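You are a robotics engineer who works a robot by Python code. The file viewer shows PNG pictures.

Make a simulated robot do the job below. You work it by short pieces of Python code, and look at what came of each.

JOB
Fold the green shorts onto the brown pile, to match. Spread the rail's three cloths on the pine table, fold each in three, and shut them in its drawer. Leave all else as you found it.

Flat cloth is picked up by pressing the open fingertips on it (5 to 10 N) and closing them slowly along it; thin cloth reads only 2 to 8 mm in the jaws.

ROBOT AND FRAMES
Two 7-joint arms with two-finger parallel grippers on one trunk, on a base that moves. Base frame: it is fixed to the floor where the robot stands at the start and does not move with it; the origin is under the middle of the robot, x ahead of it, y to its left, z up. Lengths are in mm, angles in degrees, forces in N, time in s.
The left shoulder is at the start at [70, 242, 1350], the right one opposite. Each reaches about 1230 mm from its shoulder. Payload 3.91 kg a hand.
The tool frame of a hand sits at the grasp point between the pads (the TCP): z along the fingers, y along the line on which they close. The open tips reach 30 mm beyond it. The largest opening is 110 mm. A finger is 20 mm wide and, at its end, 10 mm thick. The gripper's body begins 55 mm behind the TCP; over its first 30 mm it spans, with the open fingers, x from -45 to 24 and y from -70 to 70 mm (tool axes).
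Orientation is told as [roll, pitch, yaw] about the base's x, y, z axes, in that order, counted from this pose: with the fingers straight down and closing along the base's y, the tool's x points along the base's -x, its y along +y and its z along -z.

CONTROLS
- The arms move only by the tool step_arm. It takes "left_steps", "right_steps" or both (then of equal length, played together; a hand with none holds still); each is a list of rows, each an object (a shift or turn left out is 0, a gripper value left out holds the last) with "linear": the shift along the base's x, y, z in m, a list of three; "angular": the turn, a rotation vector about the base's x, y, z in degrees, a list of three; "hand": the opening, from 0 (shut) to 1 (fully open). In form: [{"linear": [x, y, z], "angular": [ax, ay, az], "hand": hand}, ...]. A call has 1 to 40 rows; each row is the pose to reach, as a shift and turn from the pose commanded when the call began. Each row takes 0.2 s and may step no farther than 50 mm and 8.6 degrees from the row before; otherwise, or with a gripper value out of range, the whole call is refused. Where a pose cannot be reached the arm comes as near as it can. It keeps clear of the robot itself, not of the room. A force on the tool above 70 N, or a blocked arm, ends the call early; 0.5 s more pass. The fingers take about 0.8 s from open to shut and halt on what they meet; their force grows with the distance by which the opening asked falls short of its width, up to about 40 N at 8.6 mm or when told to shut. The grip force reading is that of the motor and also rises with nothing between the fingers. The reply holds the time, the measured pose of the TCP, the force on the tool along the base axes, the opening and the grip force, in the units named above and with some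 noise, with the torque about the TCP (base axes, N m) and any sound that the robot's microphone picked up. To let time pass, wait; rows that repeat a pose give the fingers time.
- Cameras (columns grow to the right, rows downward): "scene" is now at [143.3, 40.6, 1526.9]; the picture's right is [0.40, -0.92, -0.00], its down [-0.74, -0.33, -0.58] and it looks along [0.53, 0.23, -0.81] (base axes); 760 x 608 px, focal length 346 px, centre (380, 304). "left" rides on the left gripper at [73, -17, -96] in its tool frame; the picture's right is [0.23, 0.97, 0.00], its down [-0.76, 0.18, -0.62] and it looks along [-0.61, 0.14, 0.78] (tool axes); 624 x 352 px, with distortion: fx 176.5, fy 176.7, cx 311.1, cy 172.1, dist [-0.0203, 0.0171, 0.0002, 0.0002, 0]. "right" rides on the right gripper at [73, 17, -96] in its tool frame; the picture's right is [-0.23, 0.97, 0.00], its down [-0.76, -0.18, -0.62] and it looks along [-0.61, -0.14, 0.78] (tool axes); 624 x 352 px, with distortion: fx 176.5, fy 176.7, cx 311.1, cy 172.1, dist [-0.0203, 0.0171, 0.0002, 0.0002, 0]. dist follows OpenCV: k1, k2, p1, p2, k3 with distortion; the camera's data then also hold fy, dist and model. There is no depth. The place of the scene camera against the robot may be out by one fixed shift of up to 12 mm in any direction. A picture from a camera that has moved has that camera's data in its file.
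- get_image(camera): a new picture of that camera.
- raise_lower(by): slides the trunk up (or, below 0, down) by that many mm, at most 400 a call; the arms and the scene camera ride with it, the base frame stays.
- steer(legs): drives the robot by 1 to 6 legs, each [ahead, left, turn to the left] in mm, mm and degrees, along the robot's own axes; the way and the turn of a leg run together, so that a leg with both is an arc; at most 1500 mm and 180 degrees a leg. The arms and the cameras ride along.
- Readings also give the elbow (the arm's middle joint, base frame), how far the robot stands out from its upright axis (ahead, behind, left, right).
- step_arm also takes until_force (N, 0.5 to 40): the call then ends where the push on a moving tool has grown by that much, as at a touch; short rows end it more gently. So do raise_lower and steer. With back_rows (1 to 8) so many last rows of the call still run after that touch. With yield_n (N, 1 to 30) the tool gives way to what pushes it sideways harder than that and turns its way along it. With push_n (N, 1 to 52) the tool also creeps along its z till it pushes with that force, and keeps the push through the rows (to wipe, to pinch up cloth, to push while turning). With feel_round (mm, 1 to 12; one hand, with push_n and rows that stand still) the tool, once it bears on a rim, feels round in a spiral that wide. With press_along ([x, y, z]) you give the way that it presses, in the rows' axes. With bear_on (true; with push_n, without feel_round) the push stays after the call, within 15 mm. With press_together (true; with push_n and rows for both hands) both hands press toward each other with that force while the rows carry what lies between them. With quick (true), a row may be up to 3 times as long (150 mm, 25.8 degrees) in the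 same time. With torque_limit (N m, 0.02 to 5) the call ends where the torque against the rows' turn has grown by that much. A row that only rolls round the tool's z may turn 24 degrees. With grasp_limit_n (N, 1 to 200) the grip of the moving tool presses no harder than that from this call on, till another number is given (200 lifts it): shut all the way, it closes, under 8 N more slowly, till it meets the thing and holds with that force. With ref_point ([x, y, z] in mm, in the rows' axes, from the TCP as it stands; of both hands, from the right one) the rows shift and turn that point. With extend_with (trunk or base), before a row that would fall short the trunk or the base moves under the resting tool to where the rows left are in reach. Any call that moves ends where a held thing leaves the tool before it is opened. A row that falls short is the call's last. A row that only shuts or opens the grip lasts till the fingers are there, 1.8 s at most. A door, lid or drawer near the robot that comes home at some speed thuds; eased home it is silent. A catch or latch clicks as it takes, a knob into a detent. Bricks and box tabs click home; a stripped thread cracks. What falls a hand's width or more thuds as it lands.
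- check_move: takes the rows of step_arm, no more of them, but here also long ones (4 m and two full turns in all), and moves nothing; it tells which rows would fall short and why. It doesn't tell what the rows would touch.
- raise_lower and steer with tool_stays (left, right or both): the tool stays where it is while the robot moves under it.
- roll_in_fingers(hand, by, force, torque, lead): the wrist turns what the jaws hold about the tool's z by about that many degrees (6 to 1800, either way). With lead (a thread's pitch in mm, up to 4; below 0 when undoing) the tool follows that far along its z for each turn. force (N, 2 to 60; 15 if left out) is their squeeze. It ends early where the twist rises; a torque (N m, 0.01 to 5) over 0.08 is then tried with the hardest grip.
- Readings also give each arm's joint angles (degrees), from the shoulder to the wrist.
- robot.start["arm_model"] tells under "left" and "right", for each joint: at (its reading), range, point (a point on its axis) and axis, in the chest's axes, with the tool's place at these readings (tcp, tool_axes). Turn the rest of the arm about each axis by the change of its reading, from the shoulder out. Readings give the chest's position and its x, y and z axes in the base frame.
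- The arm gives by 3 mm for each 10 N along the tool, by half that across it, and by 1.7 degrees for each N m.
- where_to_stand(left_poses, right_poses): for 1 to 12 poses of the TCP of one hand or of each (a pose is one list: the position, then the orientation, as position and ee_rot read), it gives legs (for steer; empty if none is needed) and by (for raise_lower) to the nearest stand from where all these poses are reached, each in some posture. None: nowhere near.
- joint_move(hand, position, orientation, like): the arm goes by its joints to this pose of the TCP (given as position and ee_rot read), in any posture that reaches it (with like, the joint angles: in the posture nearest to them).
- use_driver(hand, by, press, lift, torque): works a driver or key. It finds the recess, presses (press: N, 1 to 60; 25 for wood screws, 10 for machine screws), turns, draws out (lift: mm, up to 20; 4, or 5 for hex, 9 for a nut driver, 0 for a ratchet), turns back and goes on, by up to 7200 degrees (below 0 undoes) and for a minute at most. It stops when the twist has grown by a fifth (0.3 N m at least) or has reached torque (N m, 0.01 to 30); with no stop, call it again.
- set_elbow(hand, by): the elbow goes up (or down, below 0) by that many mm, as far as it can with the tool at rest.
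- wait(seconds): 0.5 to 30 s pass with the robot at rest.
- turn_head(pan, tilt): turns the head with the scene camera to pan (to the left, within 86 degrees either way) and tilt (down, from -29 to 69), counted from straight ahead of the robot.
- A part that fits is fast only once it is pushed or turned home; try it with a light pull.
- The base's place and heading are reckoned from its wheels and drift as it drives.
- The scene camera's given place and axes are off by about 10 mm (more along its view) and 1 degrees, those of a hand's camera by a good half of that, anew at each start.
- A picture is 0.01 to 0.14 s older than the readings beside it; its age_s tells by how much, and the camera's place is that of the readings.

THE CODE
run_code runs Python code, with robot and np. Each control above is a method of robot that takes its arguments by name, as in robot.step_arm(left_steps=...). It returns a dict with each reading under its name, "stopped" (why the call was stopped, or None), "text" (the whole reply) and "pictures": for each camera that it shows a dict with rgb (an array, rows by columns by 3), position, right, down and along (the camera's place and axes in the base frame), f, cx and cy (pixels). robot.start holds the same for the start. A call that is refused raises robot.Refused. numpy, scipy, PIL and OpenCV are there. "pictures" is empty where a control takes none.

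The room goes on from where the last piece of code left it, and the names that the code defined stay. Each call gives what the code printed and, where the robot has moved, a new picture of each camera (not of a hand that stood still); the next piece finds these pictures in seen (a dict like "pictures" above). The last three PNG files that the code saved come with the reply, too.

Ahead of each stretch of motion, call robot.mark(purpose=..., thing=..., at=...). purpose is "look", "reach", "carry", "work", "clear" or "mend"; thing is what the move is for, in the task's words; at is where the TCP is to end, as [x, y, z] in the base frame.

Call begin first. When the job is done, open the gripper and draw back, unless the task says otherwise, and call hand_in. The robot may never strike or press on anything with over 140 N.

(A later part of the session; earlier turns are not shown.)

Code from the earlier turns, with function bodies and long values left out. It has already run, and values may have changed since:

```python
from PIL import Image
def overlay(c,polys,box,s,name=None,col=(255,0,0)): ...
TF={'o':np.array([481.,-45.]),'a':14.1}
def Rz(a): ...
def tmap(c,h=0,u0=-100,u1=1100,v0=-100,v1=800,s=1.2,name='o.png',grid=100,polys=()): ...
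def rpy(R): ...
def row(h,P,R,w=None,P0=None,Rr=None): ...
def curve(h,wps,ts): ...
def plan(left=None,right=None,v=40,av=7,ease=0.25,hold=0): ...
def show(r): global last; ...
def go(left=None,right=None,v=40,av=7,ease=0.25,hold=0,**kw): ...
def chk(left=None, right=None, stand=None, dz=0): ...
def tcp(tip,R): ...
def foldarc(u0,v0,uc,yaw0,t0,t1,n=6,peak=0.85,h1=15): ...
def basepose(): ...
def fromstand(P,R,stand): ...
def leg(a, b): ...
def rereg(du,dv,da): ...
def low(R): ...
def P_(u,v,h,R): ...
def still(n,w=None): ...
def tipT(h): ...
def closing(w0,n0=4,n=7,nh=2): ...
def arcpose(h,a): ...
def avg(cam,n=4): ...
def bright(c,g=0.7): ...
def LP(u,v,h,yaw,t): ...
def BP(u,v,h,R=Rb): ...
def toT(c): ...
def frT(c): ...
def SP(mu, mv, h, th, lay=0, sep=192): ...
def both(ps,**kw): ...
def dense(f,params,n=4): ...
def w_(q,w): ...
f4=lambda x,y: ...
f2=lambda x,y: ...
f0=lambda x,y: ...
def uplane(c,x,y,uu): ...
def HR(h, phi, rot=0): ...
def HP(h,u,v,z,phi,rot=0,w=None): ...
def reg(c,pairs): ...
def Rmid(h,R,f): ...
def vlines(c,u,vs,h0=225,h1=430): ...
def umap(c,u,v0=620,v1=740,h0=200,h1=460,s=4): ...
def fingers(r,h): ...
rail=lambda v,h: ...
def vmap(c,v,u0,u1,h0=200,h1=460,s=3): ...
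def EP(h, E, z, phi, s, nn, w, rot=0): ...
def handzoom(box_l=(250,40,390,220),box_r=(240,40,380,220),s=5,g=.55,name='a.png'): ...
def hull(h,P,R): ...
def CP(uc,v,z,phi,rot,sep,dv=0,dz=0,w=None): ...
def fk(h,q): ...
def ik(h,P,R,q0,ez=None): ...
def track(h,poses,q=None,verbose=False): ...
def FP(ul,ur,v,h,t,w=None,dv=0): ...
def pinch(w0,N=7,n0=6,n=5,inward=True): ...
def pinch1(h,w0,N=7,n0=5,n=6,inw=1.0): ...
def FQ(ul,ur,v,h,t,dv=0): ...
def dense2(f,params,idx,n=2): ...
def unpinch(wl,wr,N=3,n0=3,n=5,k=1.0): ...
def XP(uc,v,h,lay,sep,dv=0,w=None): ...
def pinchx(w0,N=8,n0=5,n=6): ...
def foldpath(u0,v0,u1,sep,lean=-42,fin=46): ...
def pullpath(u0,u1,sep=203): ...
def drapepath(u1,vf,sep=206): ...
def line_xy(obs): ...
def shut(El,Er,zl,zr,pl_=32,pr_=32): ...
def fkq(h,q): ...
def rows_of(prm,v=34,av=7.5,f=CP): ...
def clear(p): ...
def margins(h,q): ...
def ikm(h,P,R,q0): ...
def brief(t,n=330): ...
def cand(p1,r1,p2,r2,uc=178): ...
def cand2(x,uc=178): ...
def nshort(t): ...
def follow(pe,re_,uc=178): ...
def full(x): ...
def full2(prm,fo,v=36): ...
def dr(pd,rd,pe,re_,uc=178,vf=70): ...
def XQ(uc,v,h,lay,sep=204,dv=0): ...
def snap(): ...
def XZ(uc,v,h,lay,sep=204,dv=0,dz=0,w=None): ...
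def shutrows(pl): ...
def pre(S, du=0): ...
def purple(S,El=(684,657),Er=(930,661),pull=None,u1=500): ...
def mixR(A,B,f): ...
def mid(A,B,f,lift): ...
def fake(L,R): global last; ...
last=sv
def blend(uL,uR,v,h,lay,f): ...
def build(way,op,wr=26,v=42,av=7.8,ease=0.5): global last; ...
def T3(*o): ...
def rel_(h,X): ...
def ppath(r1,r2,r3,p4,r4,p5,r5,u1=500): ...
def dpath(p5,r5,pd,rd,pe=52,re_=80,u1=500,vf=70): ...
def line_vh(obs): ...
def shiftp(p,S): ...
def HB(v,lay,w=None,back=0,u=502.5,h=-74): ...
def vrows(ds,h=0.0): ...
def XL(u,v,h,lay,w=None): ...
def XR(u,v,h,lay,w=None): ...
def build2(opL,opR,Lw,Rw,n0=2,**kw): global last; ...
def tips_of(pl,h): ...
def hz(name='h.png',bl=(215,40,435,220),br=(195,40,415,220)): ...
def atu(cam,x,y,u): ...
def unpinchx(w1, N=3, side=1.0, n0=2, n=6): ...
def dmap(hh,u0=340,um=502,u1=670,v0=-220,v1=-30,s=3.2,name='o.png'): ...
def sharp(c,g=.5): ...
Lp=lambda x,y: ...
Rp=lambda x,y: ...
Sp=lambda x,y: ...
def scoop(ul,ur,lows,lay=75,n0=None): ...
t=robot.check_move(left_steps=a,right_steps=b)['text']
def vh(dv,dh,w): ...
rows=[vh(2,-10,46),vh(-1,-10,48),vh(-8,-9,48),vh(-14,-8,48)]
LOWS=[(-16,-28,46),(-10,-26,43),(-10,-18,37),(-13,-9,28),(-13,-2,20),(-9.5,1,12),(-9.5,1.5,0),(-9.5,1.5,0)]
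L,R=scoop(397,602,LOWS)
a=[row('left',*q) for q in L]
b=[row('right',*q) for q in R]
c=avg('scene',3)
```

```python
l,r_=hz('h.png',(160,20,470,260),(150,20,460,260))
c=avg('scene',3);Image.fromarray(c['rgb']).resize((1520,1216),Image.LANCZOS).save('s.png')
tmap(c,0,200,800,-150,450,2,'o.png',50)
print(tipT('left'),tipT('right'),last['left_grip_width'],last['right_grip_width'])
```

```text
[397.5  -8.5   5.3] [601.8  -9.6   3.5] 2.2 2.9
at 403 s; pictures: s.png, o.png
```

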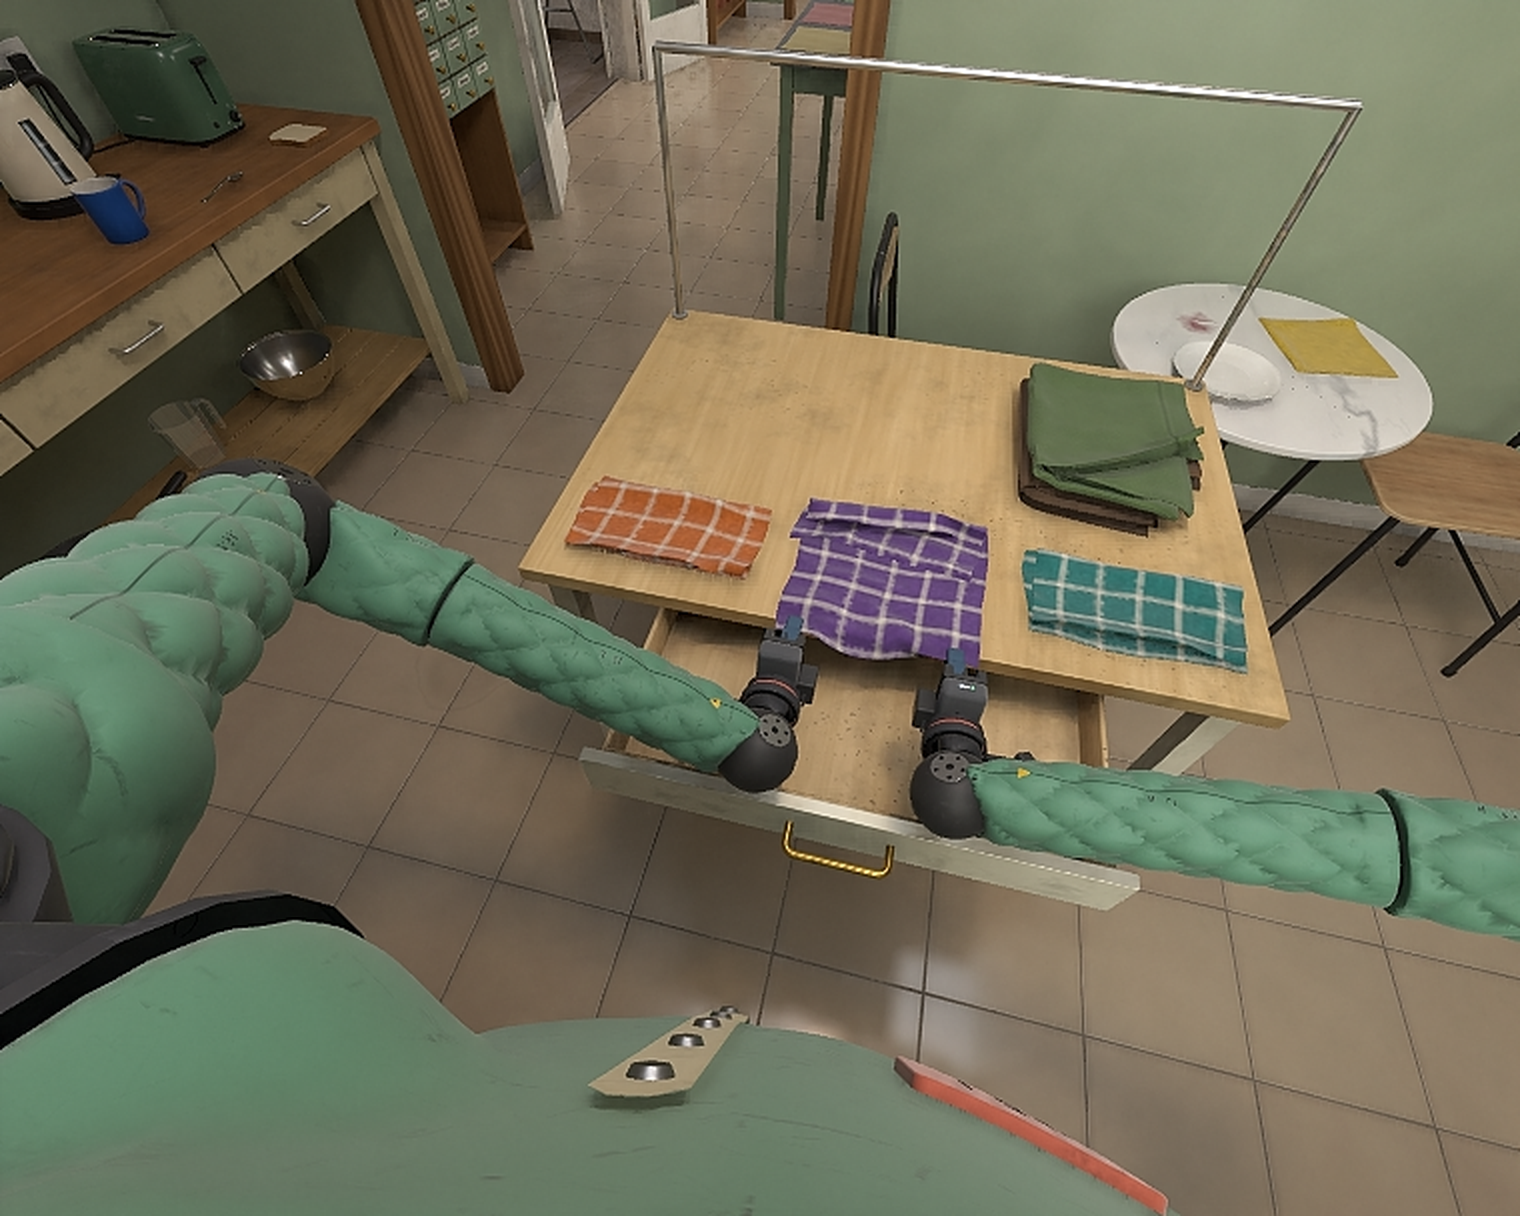

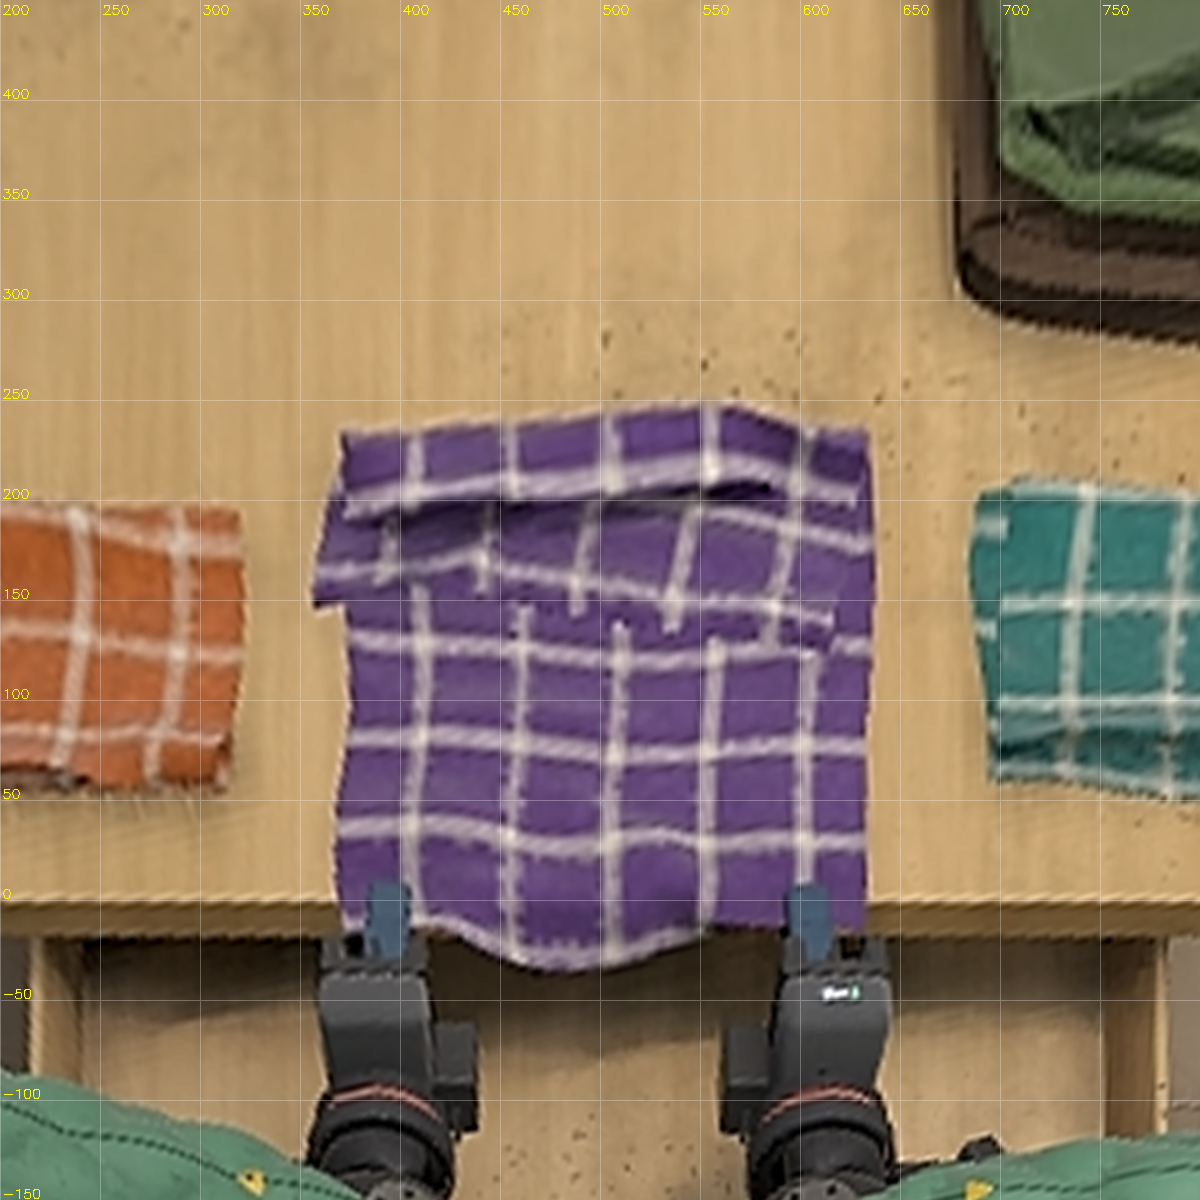

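```python
l,r_=hz('h2.png',(200,40,440,240),(180,40,420,240))
for k in ('left_grip_force','right_grip_force','left_wrist_force','right_wrist_force'): print(k,last[k])
```

```text
left_grip_force 39.5
right_grip_force 4.6
left_wrist_force [2.2, 2.3, 11.6]
right_wrist_force [-0.3, -0.1, 1.3]
at 403 s; pictures: h2.png
```

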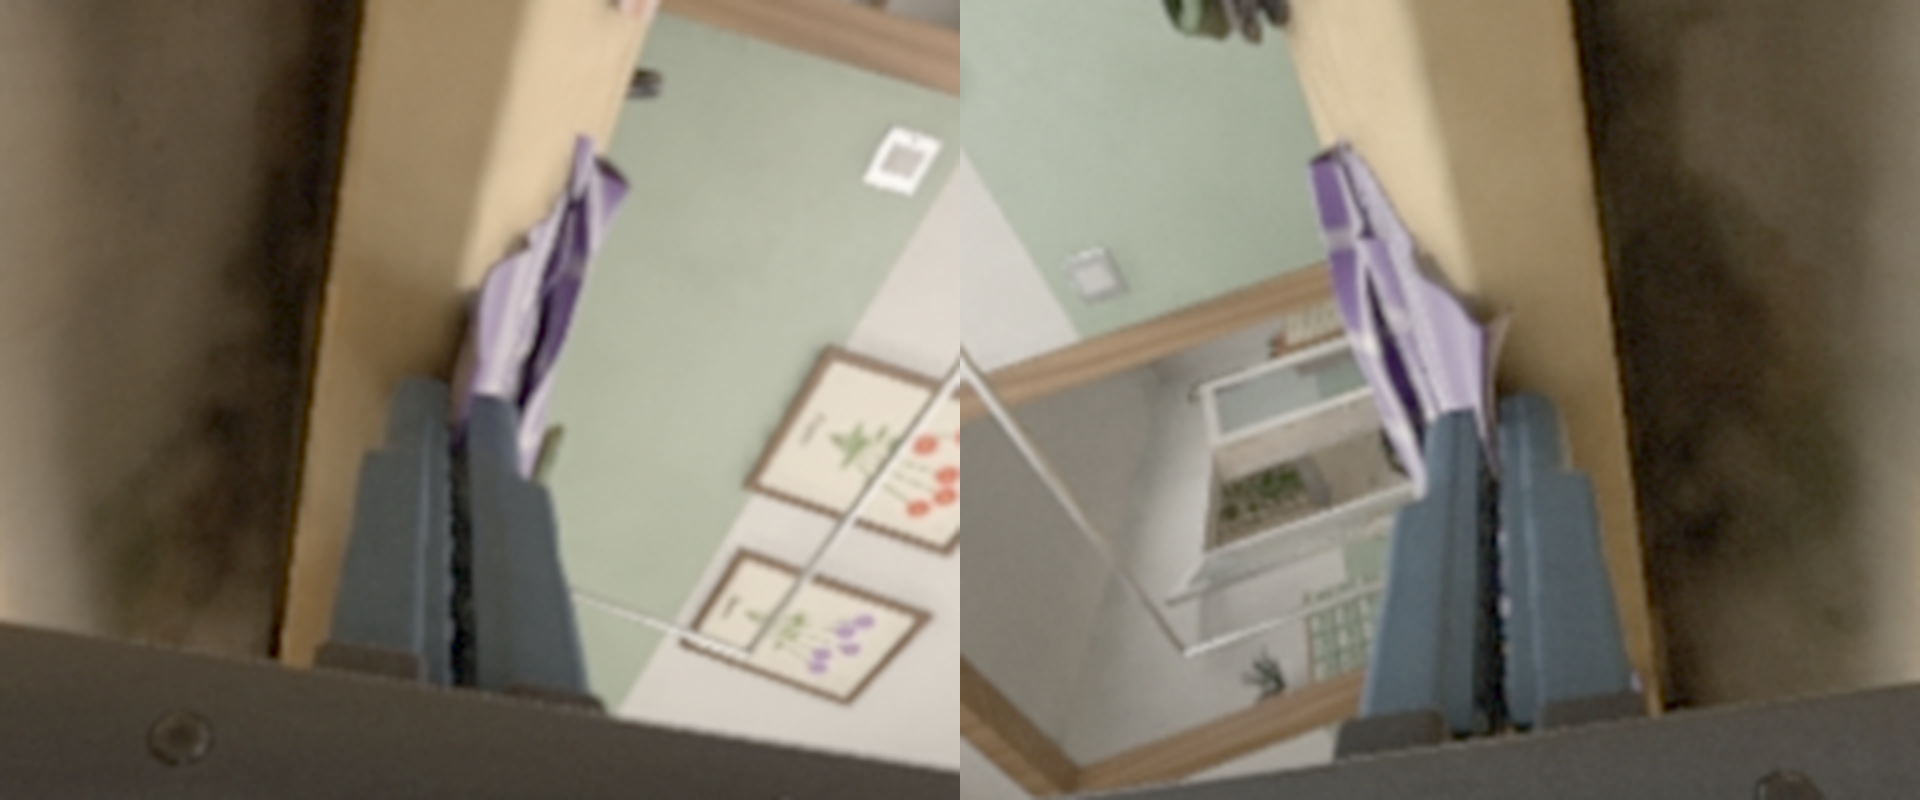

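```python
XS=lambda uc,v,h,lay,sep: XP(uc,v,h,lay,sep)
def rows3(prm,v=34,av=7.5,ease=0.3,f=XS):
    ps=dense2(f,prm,[0,1,2],2);return plan([q[0] for q in ps],[q[1] for q in ps],v=v,av=av,ease=ease),ps
prm=[(499.7,-9,4.4,75,204.3),(499.7,-11,22,75,203),(499.7,-2,60,73,202),(499.7,35,125,68,202)]
pl,ps=rows3(prm,v=26);shutrows(pl)
print(len(pl['left_steps']),tips_of(pl,'left'));print(brief(robot.check_move(**pl)['text']))
robot.mark(purpose='mend',thing='purple cloth',at=[float(x) for x in ps[-1][1][0]])
r=show(robot.step_arm(**pl))
l,r_=hz('h2.png',(200,40,440,240),(180,40,420,240))
```

```text
7 [[398.0, -11.0, 18.0], [398.0, -9.0, 36.0], [399.0, -3.0, 57.0], [399.0, 6.0, 80.0], [399.0, 16.0, 99.0], [399.0, 26.0, 114.0], [399.0, 35.0, 125.0]]
every row is in reach
t 405.2 stopped: None
  left T [398.8   6.3 133.1] rot [67.7  0.   0.1] F [1.9, 1.1, 4.5] w 1.8 g 39.9 elb [ -72. -215.  373.] q [  67.   41. -108.  122.  -13.  -83.   15.]
  right T [600.1   7.6 133.9] rot [ -68.1    0.  -179.8] F [-0.4, 0.1, -1.2] w 2.9 g 5.0 elb [1082. -252.  326.] q [ 58.  43. -98. 123. -16. -81.   8.]
  base [1125.9, -543.7, 108.2] chest z 1349.0 out [720.0, 270.0, 660.0, 670.0] ["left joints allow a turn about the tool's z of: [220.0, -250.0]", "right joints allow a turn about the tool's z of: [250.0, -220.0]"]
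at 405 s; pictures: scene, right, left, h2.png
```

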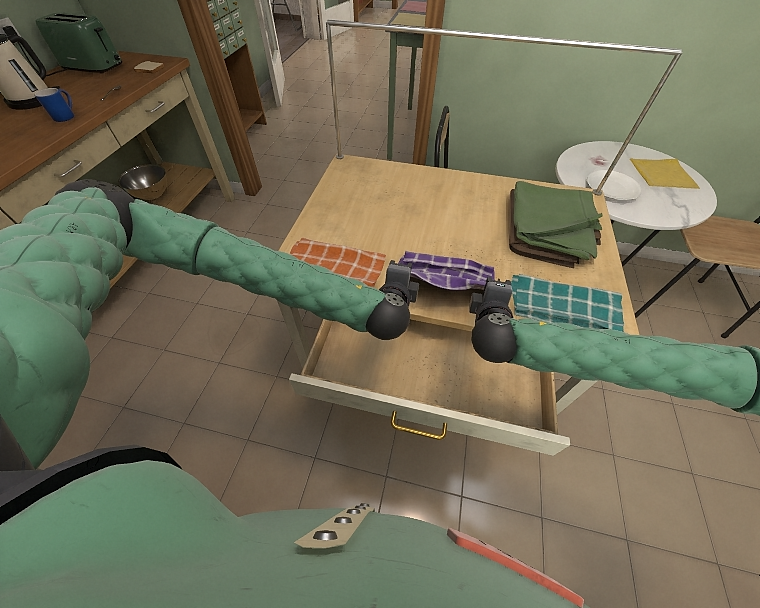

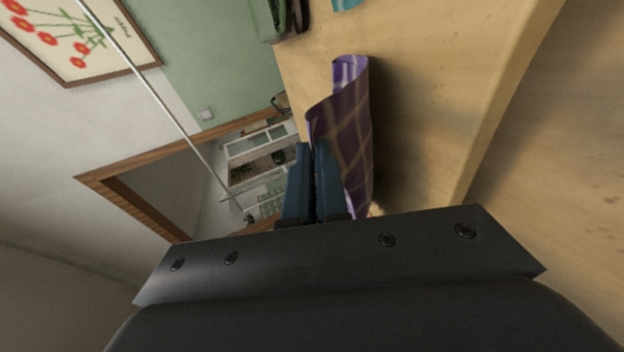

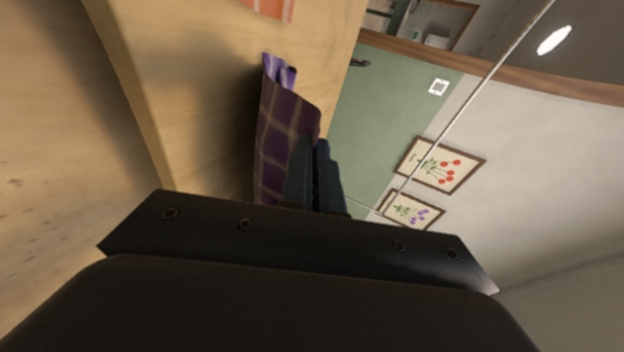

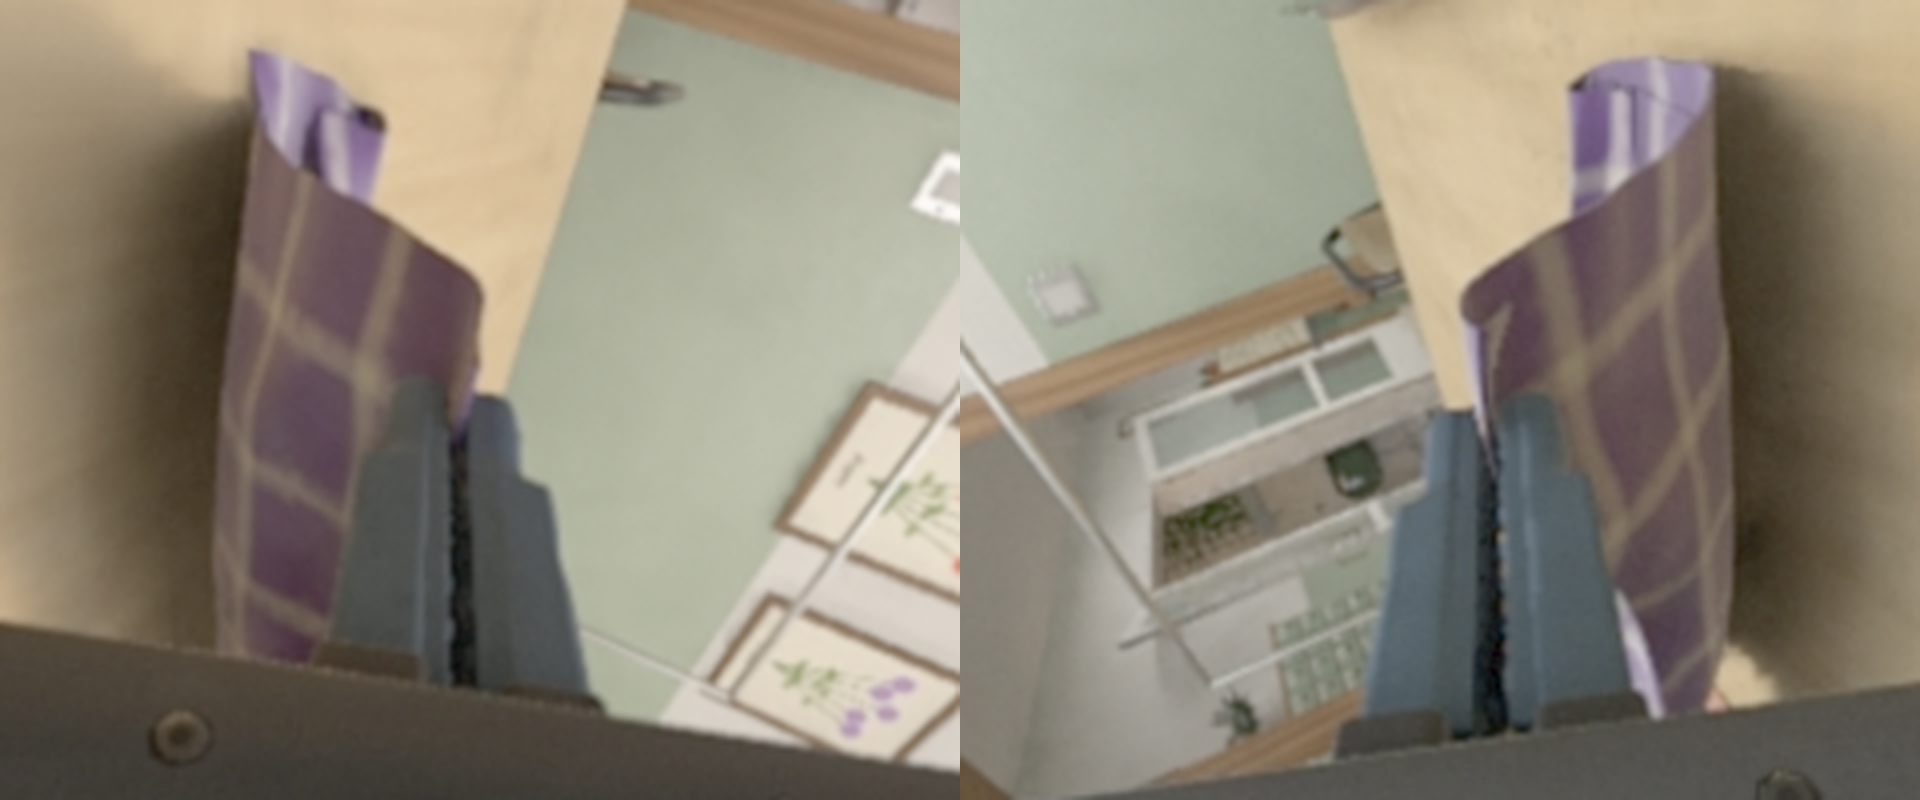

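```python
prm=[(499.7,35,125,68,202),(499.7,120,245,62,202),(499.7,250,370,58,202),(499.7,380,440,58,202),(499.7,430,448,58,202)]
pl,ps=rows3(prm,v=36);shutrows(pl)
print(len(pl['left_steps']),tips_of(pl,'left'));t=robot.check_move(**pl)['text'];print(brief(t,600))
if 'every row' in t:
    robot.mark(purpose='mend',thing='purple cloth',at=[float(x) for x in ps[-1][1][0]])
    r=show(robot.step_arm(**pl))
    c=avg('scene',3);Image.fromarray(c['rgb'][0:330,230:620]).resize((1560,1320),Image.LANCZOS).save('s.png')
```

```text
18 [[399.0, 44.0, 140.0], [399.0, 56.0, 158.0], [399.0, 69.0, 178.0], [399.0, 84.0, 199.0], [399.0, 101.0, 222.0], [399.0, 122.0, 247.0], [399.0, 145.0, 274.0], [399.0, 170.0, 300.0], [399.0, 197.0, 327.0], [399.0, 226.0, 352.0], [399.0, 256.0, 374.0], [399.0, 285.0, 395.0], [399.0, 313.0, 412.0], [399.0, 340.0, 425.0], [399.0, 364.0, 435.0], [399.0, 387.0, 442.0], [399.0, 409.0, 446.0], [399.0, 430.0, 448.0]]
every row is in reach
t 409.5 stopped: None
  left T [398.1 404.7 463.9] rot [57.9 -0.1  0.2] F [1.5, 0.8, 4.0] w 1.8 g 40.1 elb [  32. -114.  580.] q [ 93.  28. -93.  80.  41. -58. -22.]
  right T [601.4 404.1 464.4] rot [ -58.     0.  -180.1] F [-0.4, -0.2, -1.5] w 2.9 g 4.8 elb [ 966. -114.  529.] q [ 86.  29. -82.  80.  36. -62. -28.]
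  base [1125.9, -543.7, 108.2] chest z 1349.7 out [1110.0, 270.0, 550.0, 560.0] ["left joints allow a turn about the tool's z of: [180.0, -260.0]", "right joints allow a turn about the tool's z of: [260.0, -180.0]"]
at 411 s; pictures: scene, right, left, s.png
```

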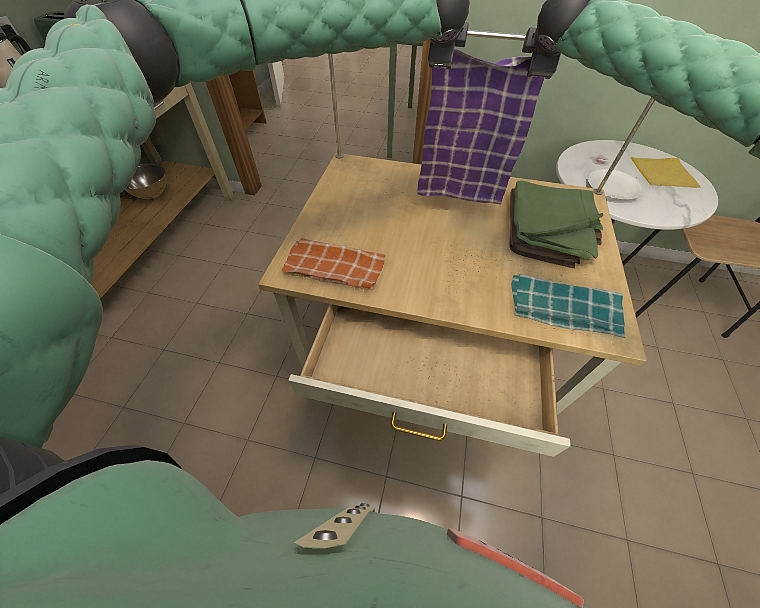

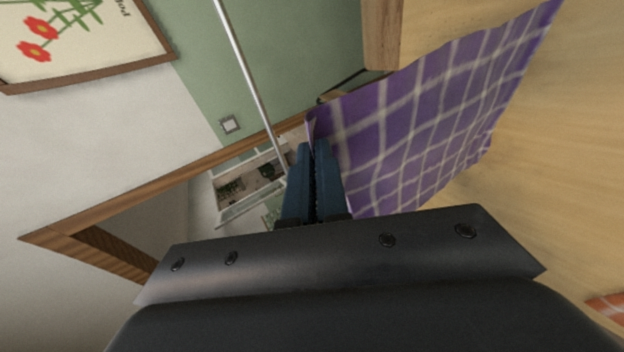

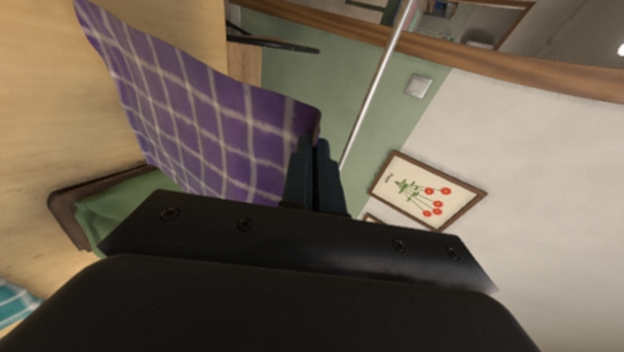

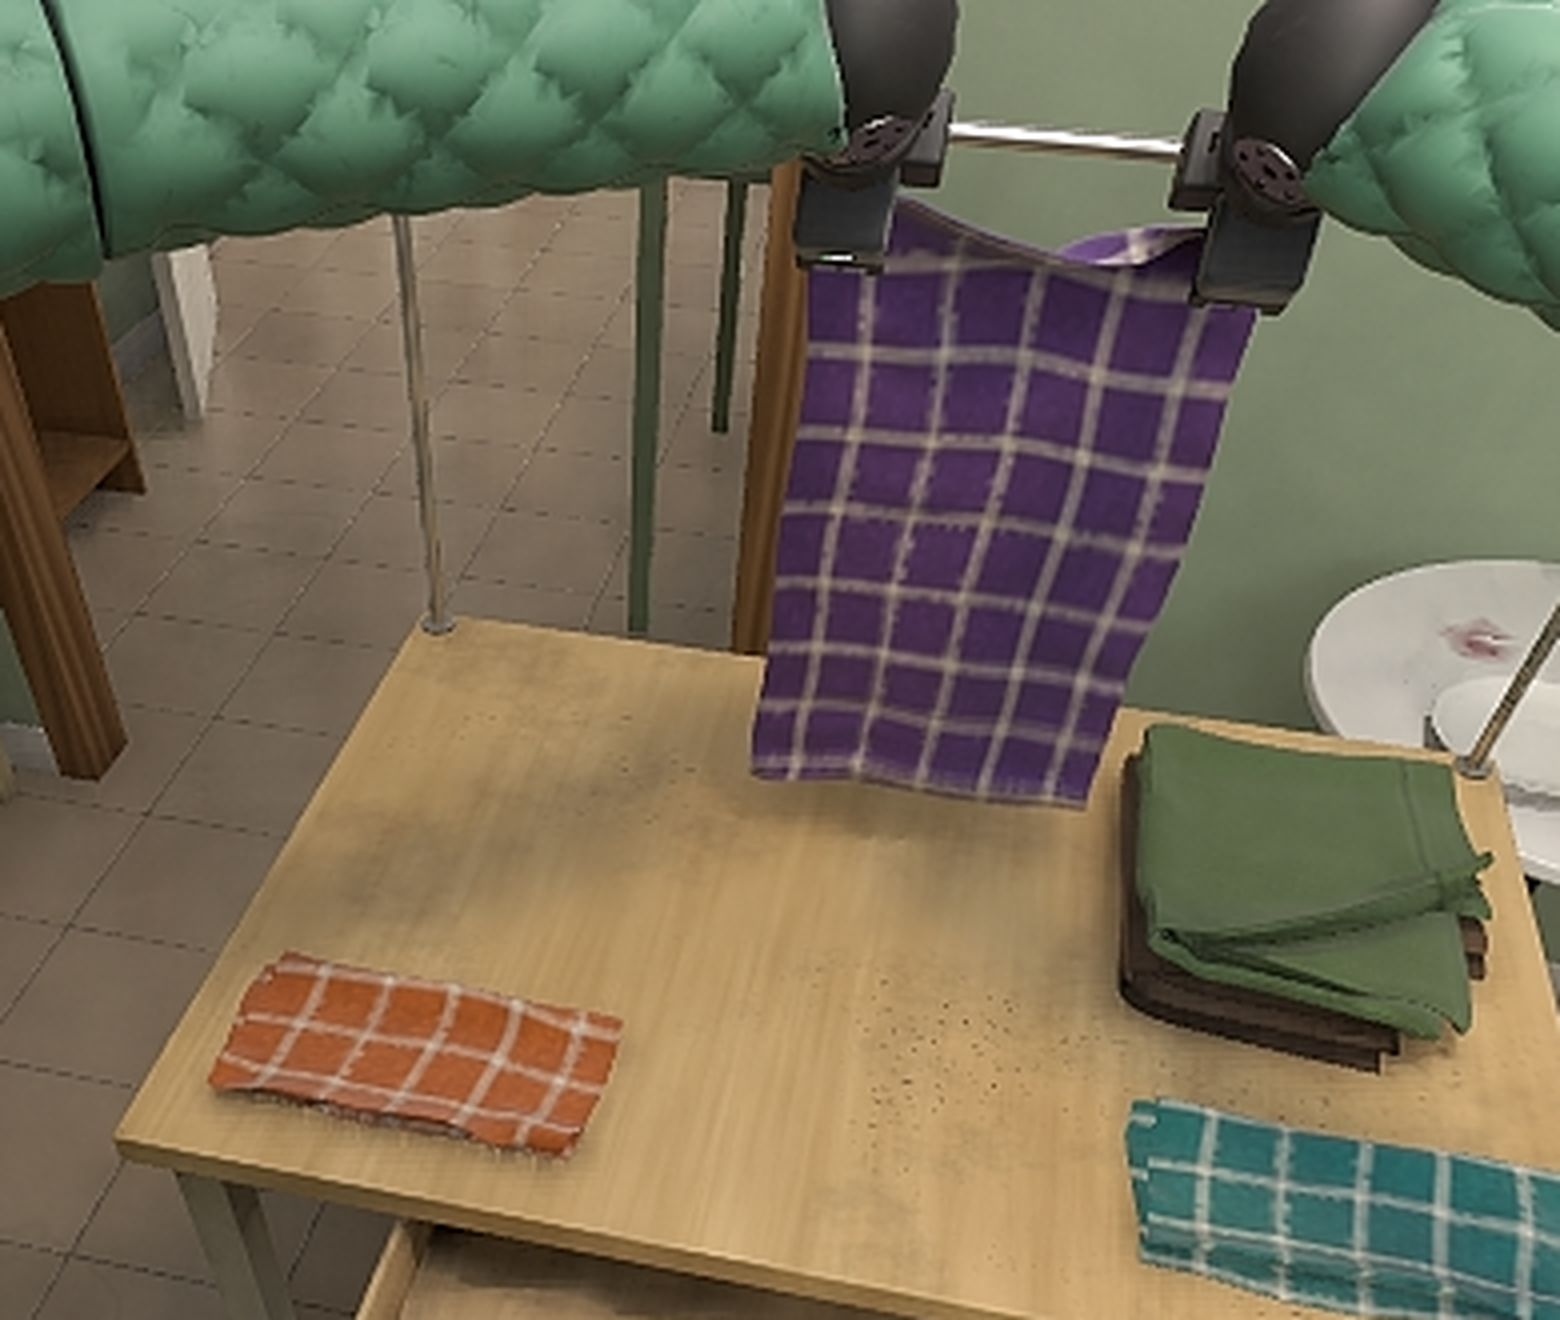

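```python
l,r_=hz('h2.png',(230,60,430,240),(230,60,430,240))
c=avg('scene',4)
Image.fromarray(bright(c,.7)['rgb'][30:100,420:570]).resize((1500,700),Image.BICUBIC).save('s.png')
Image.fromarray(vmap(c,455,340,660,0,480,2.5)).save('v.png')
```

```text
at 412 s; pictures: h2.png, s.png, v.png
```

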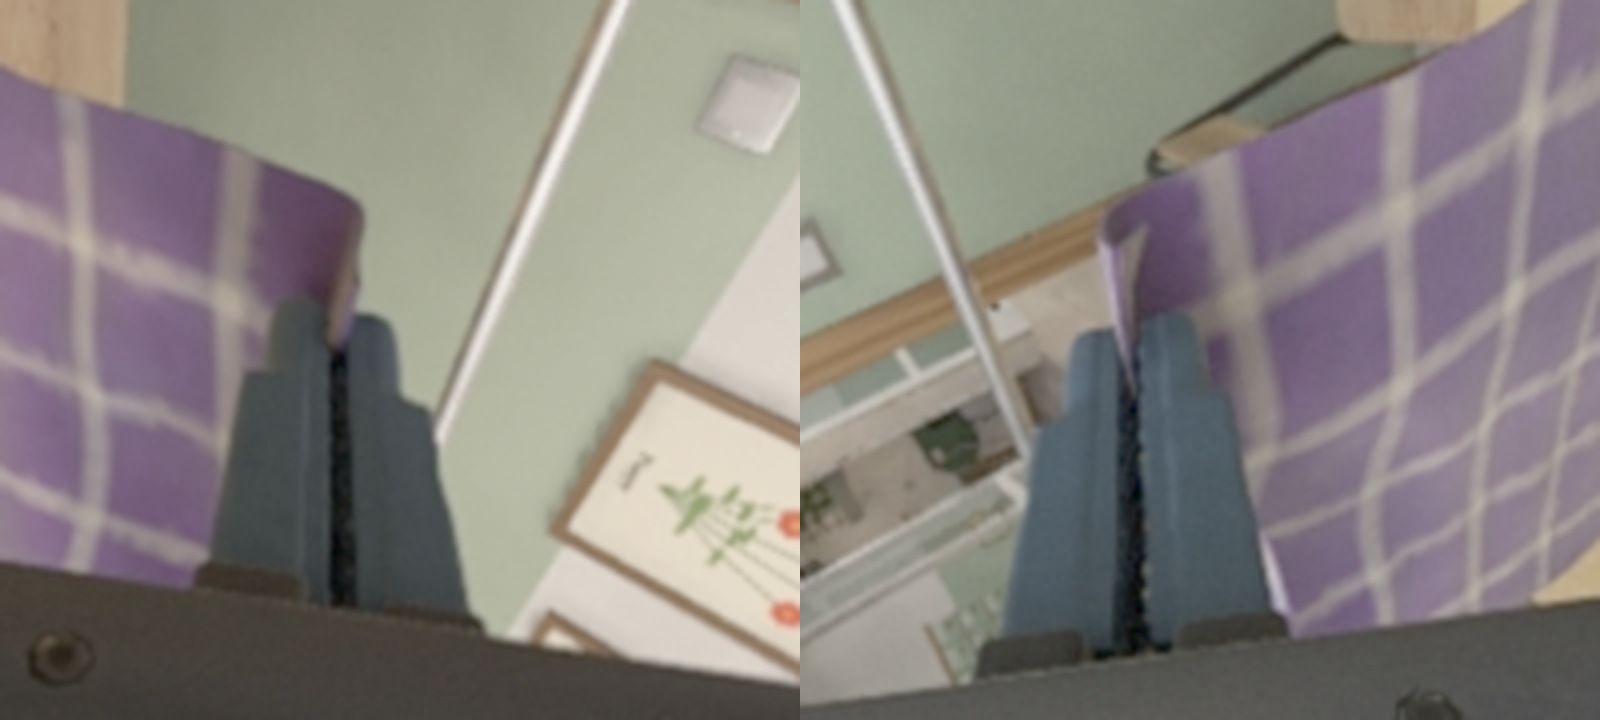

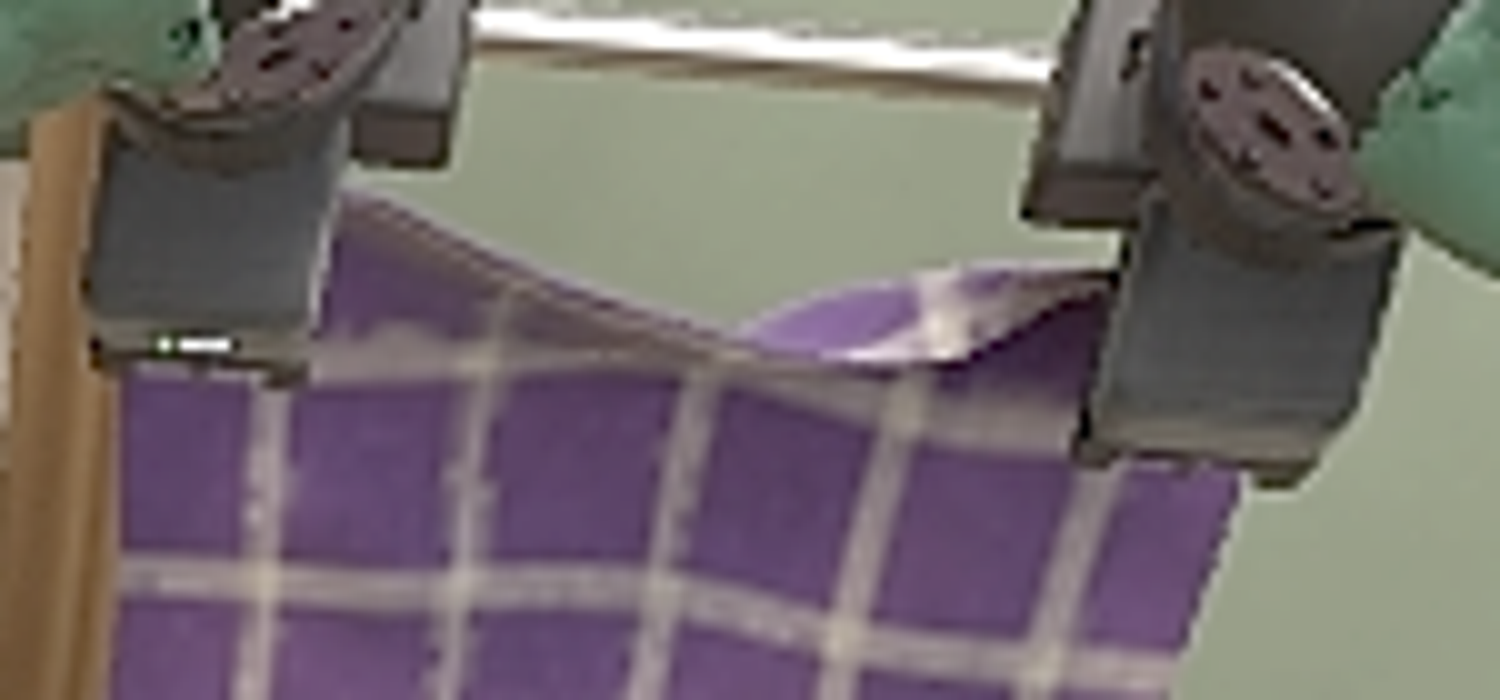

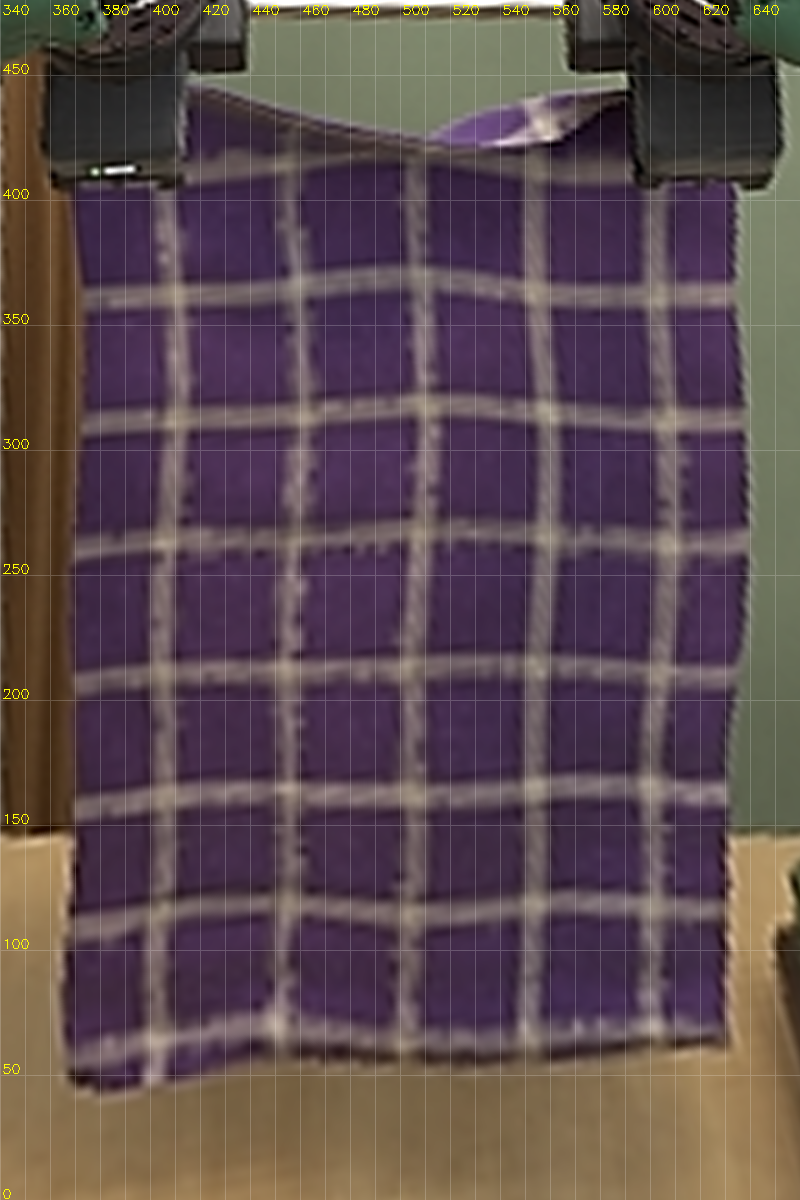

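```python
l,r_=hz('h2.png',(50,0,250,200),(400,0,600,200))
Image.fromarray(np.hstack([umap(bright(l,.6),366,380,540,0,470,2.4),umap(bright(r_,.6),632,380,540,0,470,2.4)])).save('u.png')
Image.fromarray(bright(c,.7)['rgb'][165:220,405:520]).resize((1380,660),Image.BICUBIC).save('s.png')
```

```text
at 412 s; pictures: h2.png, u.png, s.png
```

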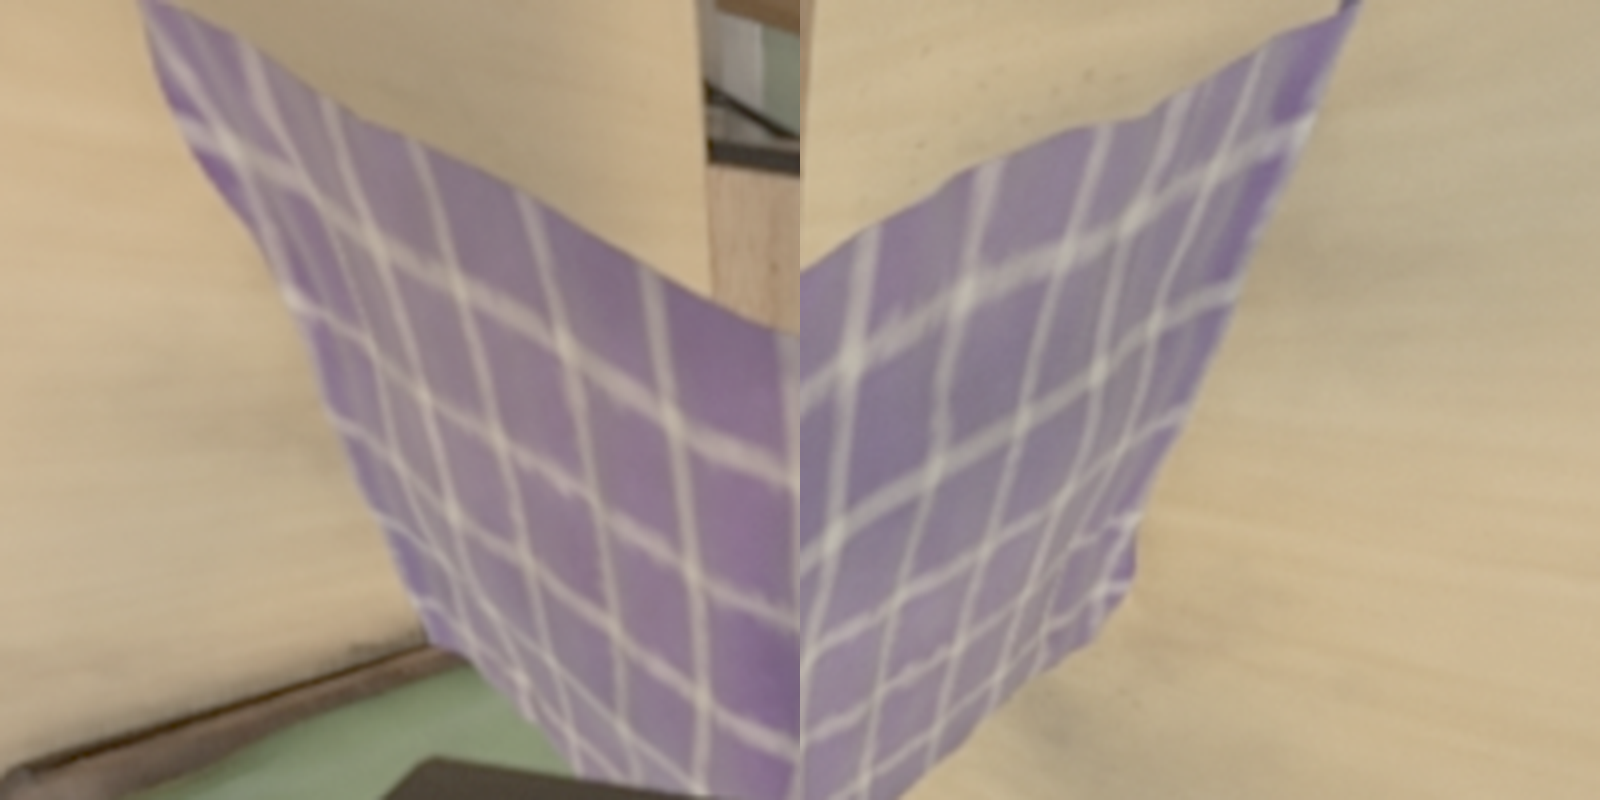

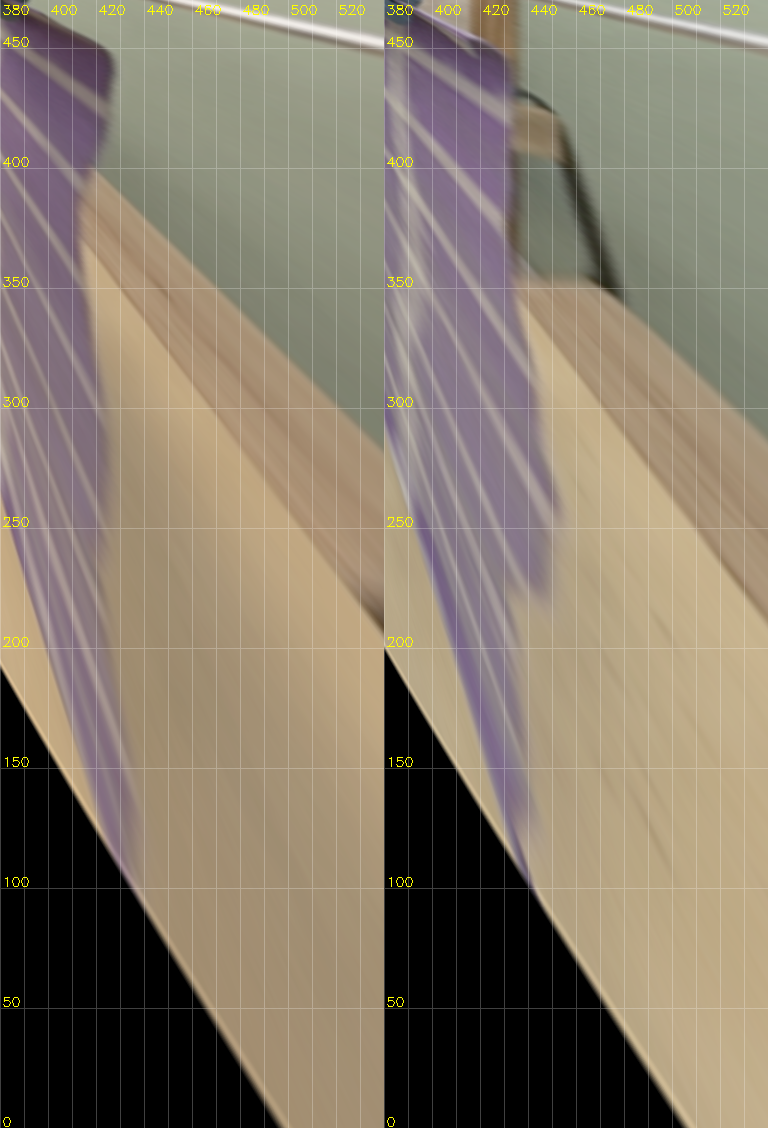

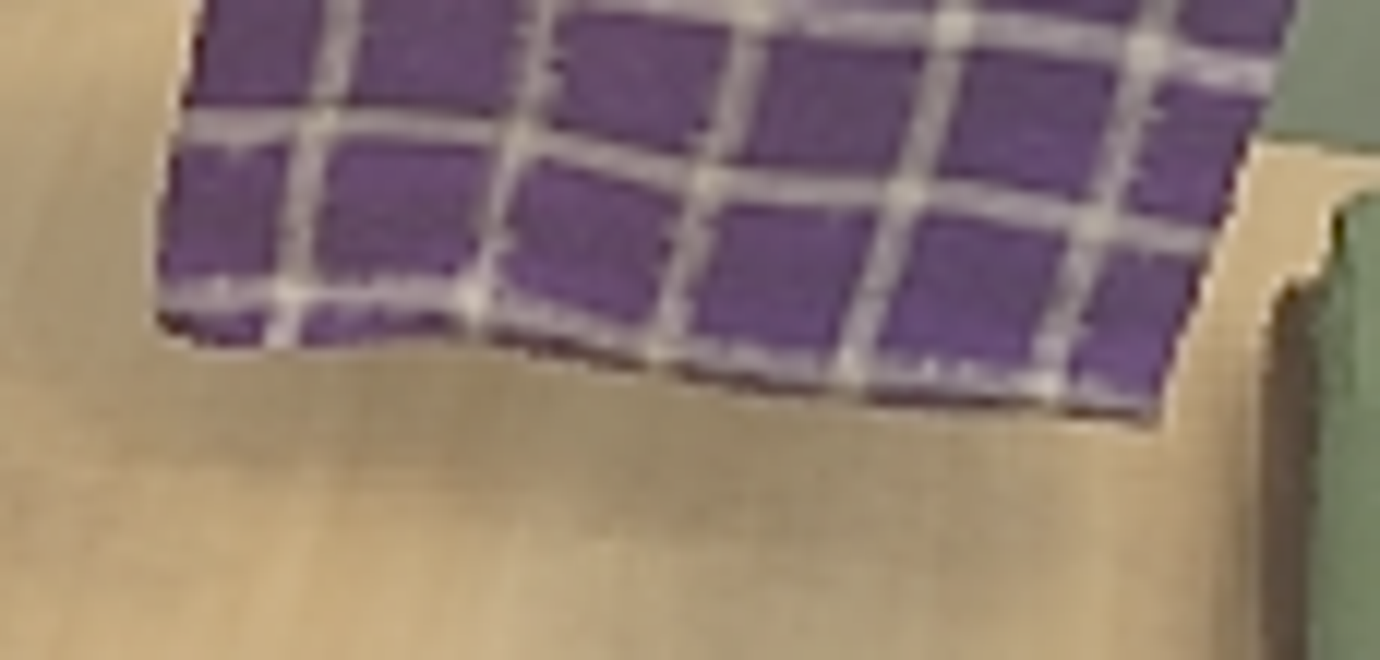

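```python
prm=[(499.7,430,448,58,202),(499.7,424,408,57,202),(499.7,388,366,55,202),(499.7,284,272,52,202),(499.7,156,150,49,203),(499.7,66,55,46,204),(499.7,30,15,46,204)]
pl,ps=rows3(prm,v=30);shutrows(pl)
print(len(pl['left_steps']),tips_of(pl,'left'));t=robot.check_move(**pl)['text'];print(brief(t,600))
if 'every row' in t:
    robot.mark(purpose='mend',thing='purple cloth',at=[float(x) for x in ps[-1][1][0]])
    r=show(robot.step_arm(**pl))
    c=avg('scene',3);tmap(c,0,250,750,-60,520,2,'o.png',50)
    l,r_=hz('h2.png',(200,20,440,240),(180,20,420,240))
```

```text
23 [[399.0, 429.0, 430.0], [399.0, 425.0, 412.0], [399.0, 416.0, 394.0], [399.0, 401.0, 378.0], [399.0, 384.0, 362.0], [399.0, 365.0, 344.0], [399.0, 345.0, 326.0], [399.0, 323.0, 306.0], [399.0, 299.0, 285.0], [399.0, 275.0, 264.0], [399.0, 250.0, 241.0], [399.0, 226.0, 218.0], [398.0, 201.0, 195.0], [398.0, 178.0, 172.0], [398.0, 156.0, 150.0], [398.0, 135.0, 129.0], [398.0, 116.0, 109.0], [398.0, 98.0, 90.0], [398.0, 82.0, 73.0], [398.0, 68.0, 57.0], [398.0, 55.0, 42.0], [398.0, 42.0, 29.0], [398.0, 30.0, 15.0]]
every row is in reach
t 417.1 stopped: None
  left T [397.4   8.5  36. ] rot [45.9 -0.1 -0.2] F [1.0, 0.5, 3.4] w 1.8 g 39.9 elb [ -64. -217.  353.] q [  64.   40. -106.  115.    8.  -73.   10.]
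  right T [601.    8.4  35.9] rot [ -45.9    0.  -180. ] F [-0.3, 0.1, -1.1] w 2.9 g 4.4 elb [1069. -251.  309.] q [ 56.  42. -96. 115.   6. -74.   3.]
  base [1125.9, -543.7, 108.2] chest z 1350.0 out [720.0, 270.0, 650.0, 660.0] ["left joints allow a turn about the tool's z of: [220.0, -250.0]", "right joints allow a turn about the tool's z of: [250.0, -220.0]"]
at 417 s; pictures: scene, right, left, o.png, h2.png
```

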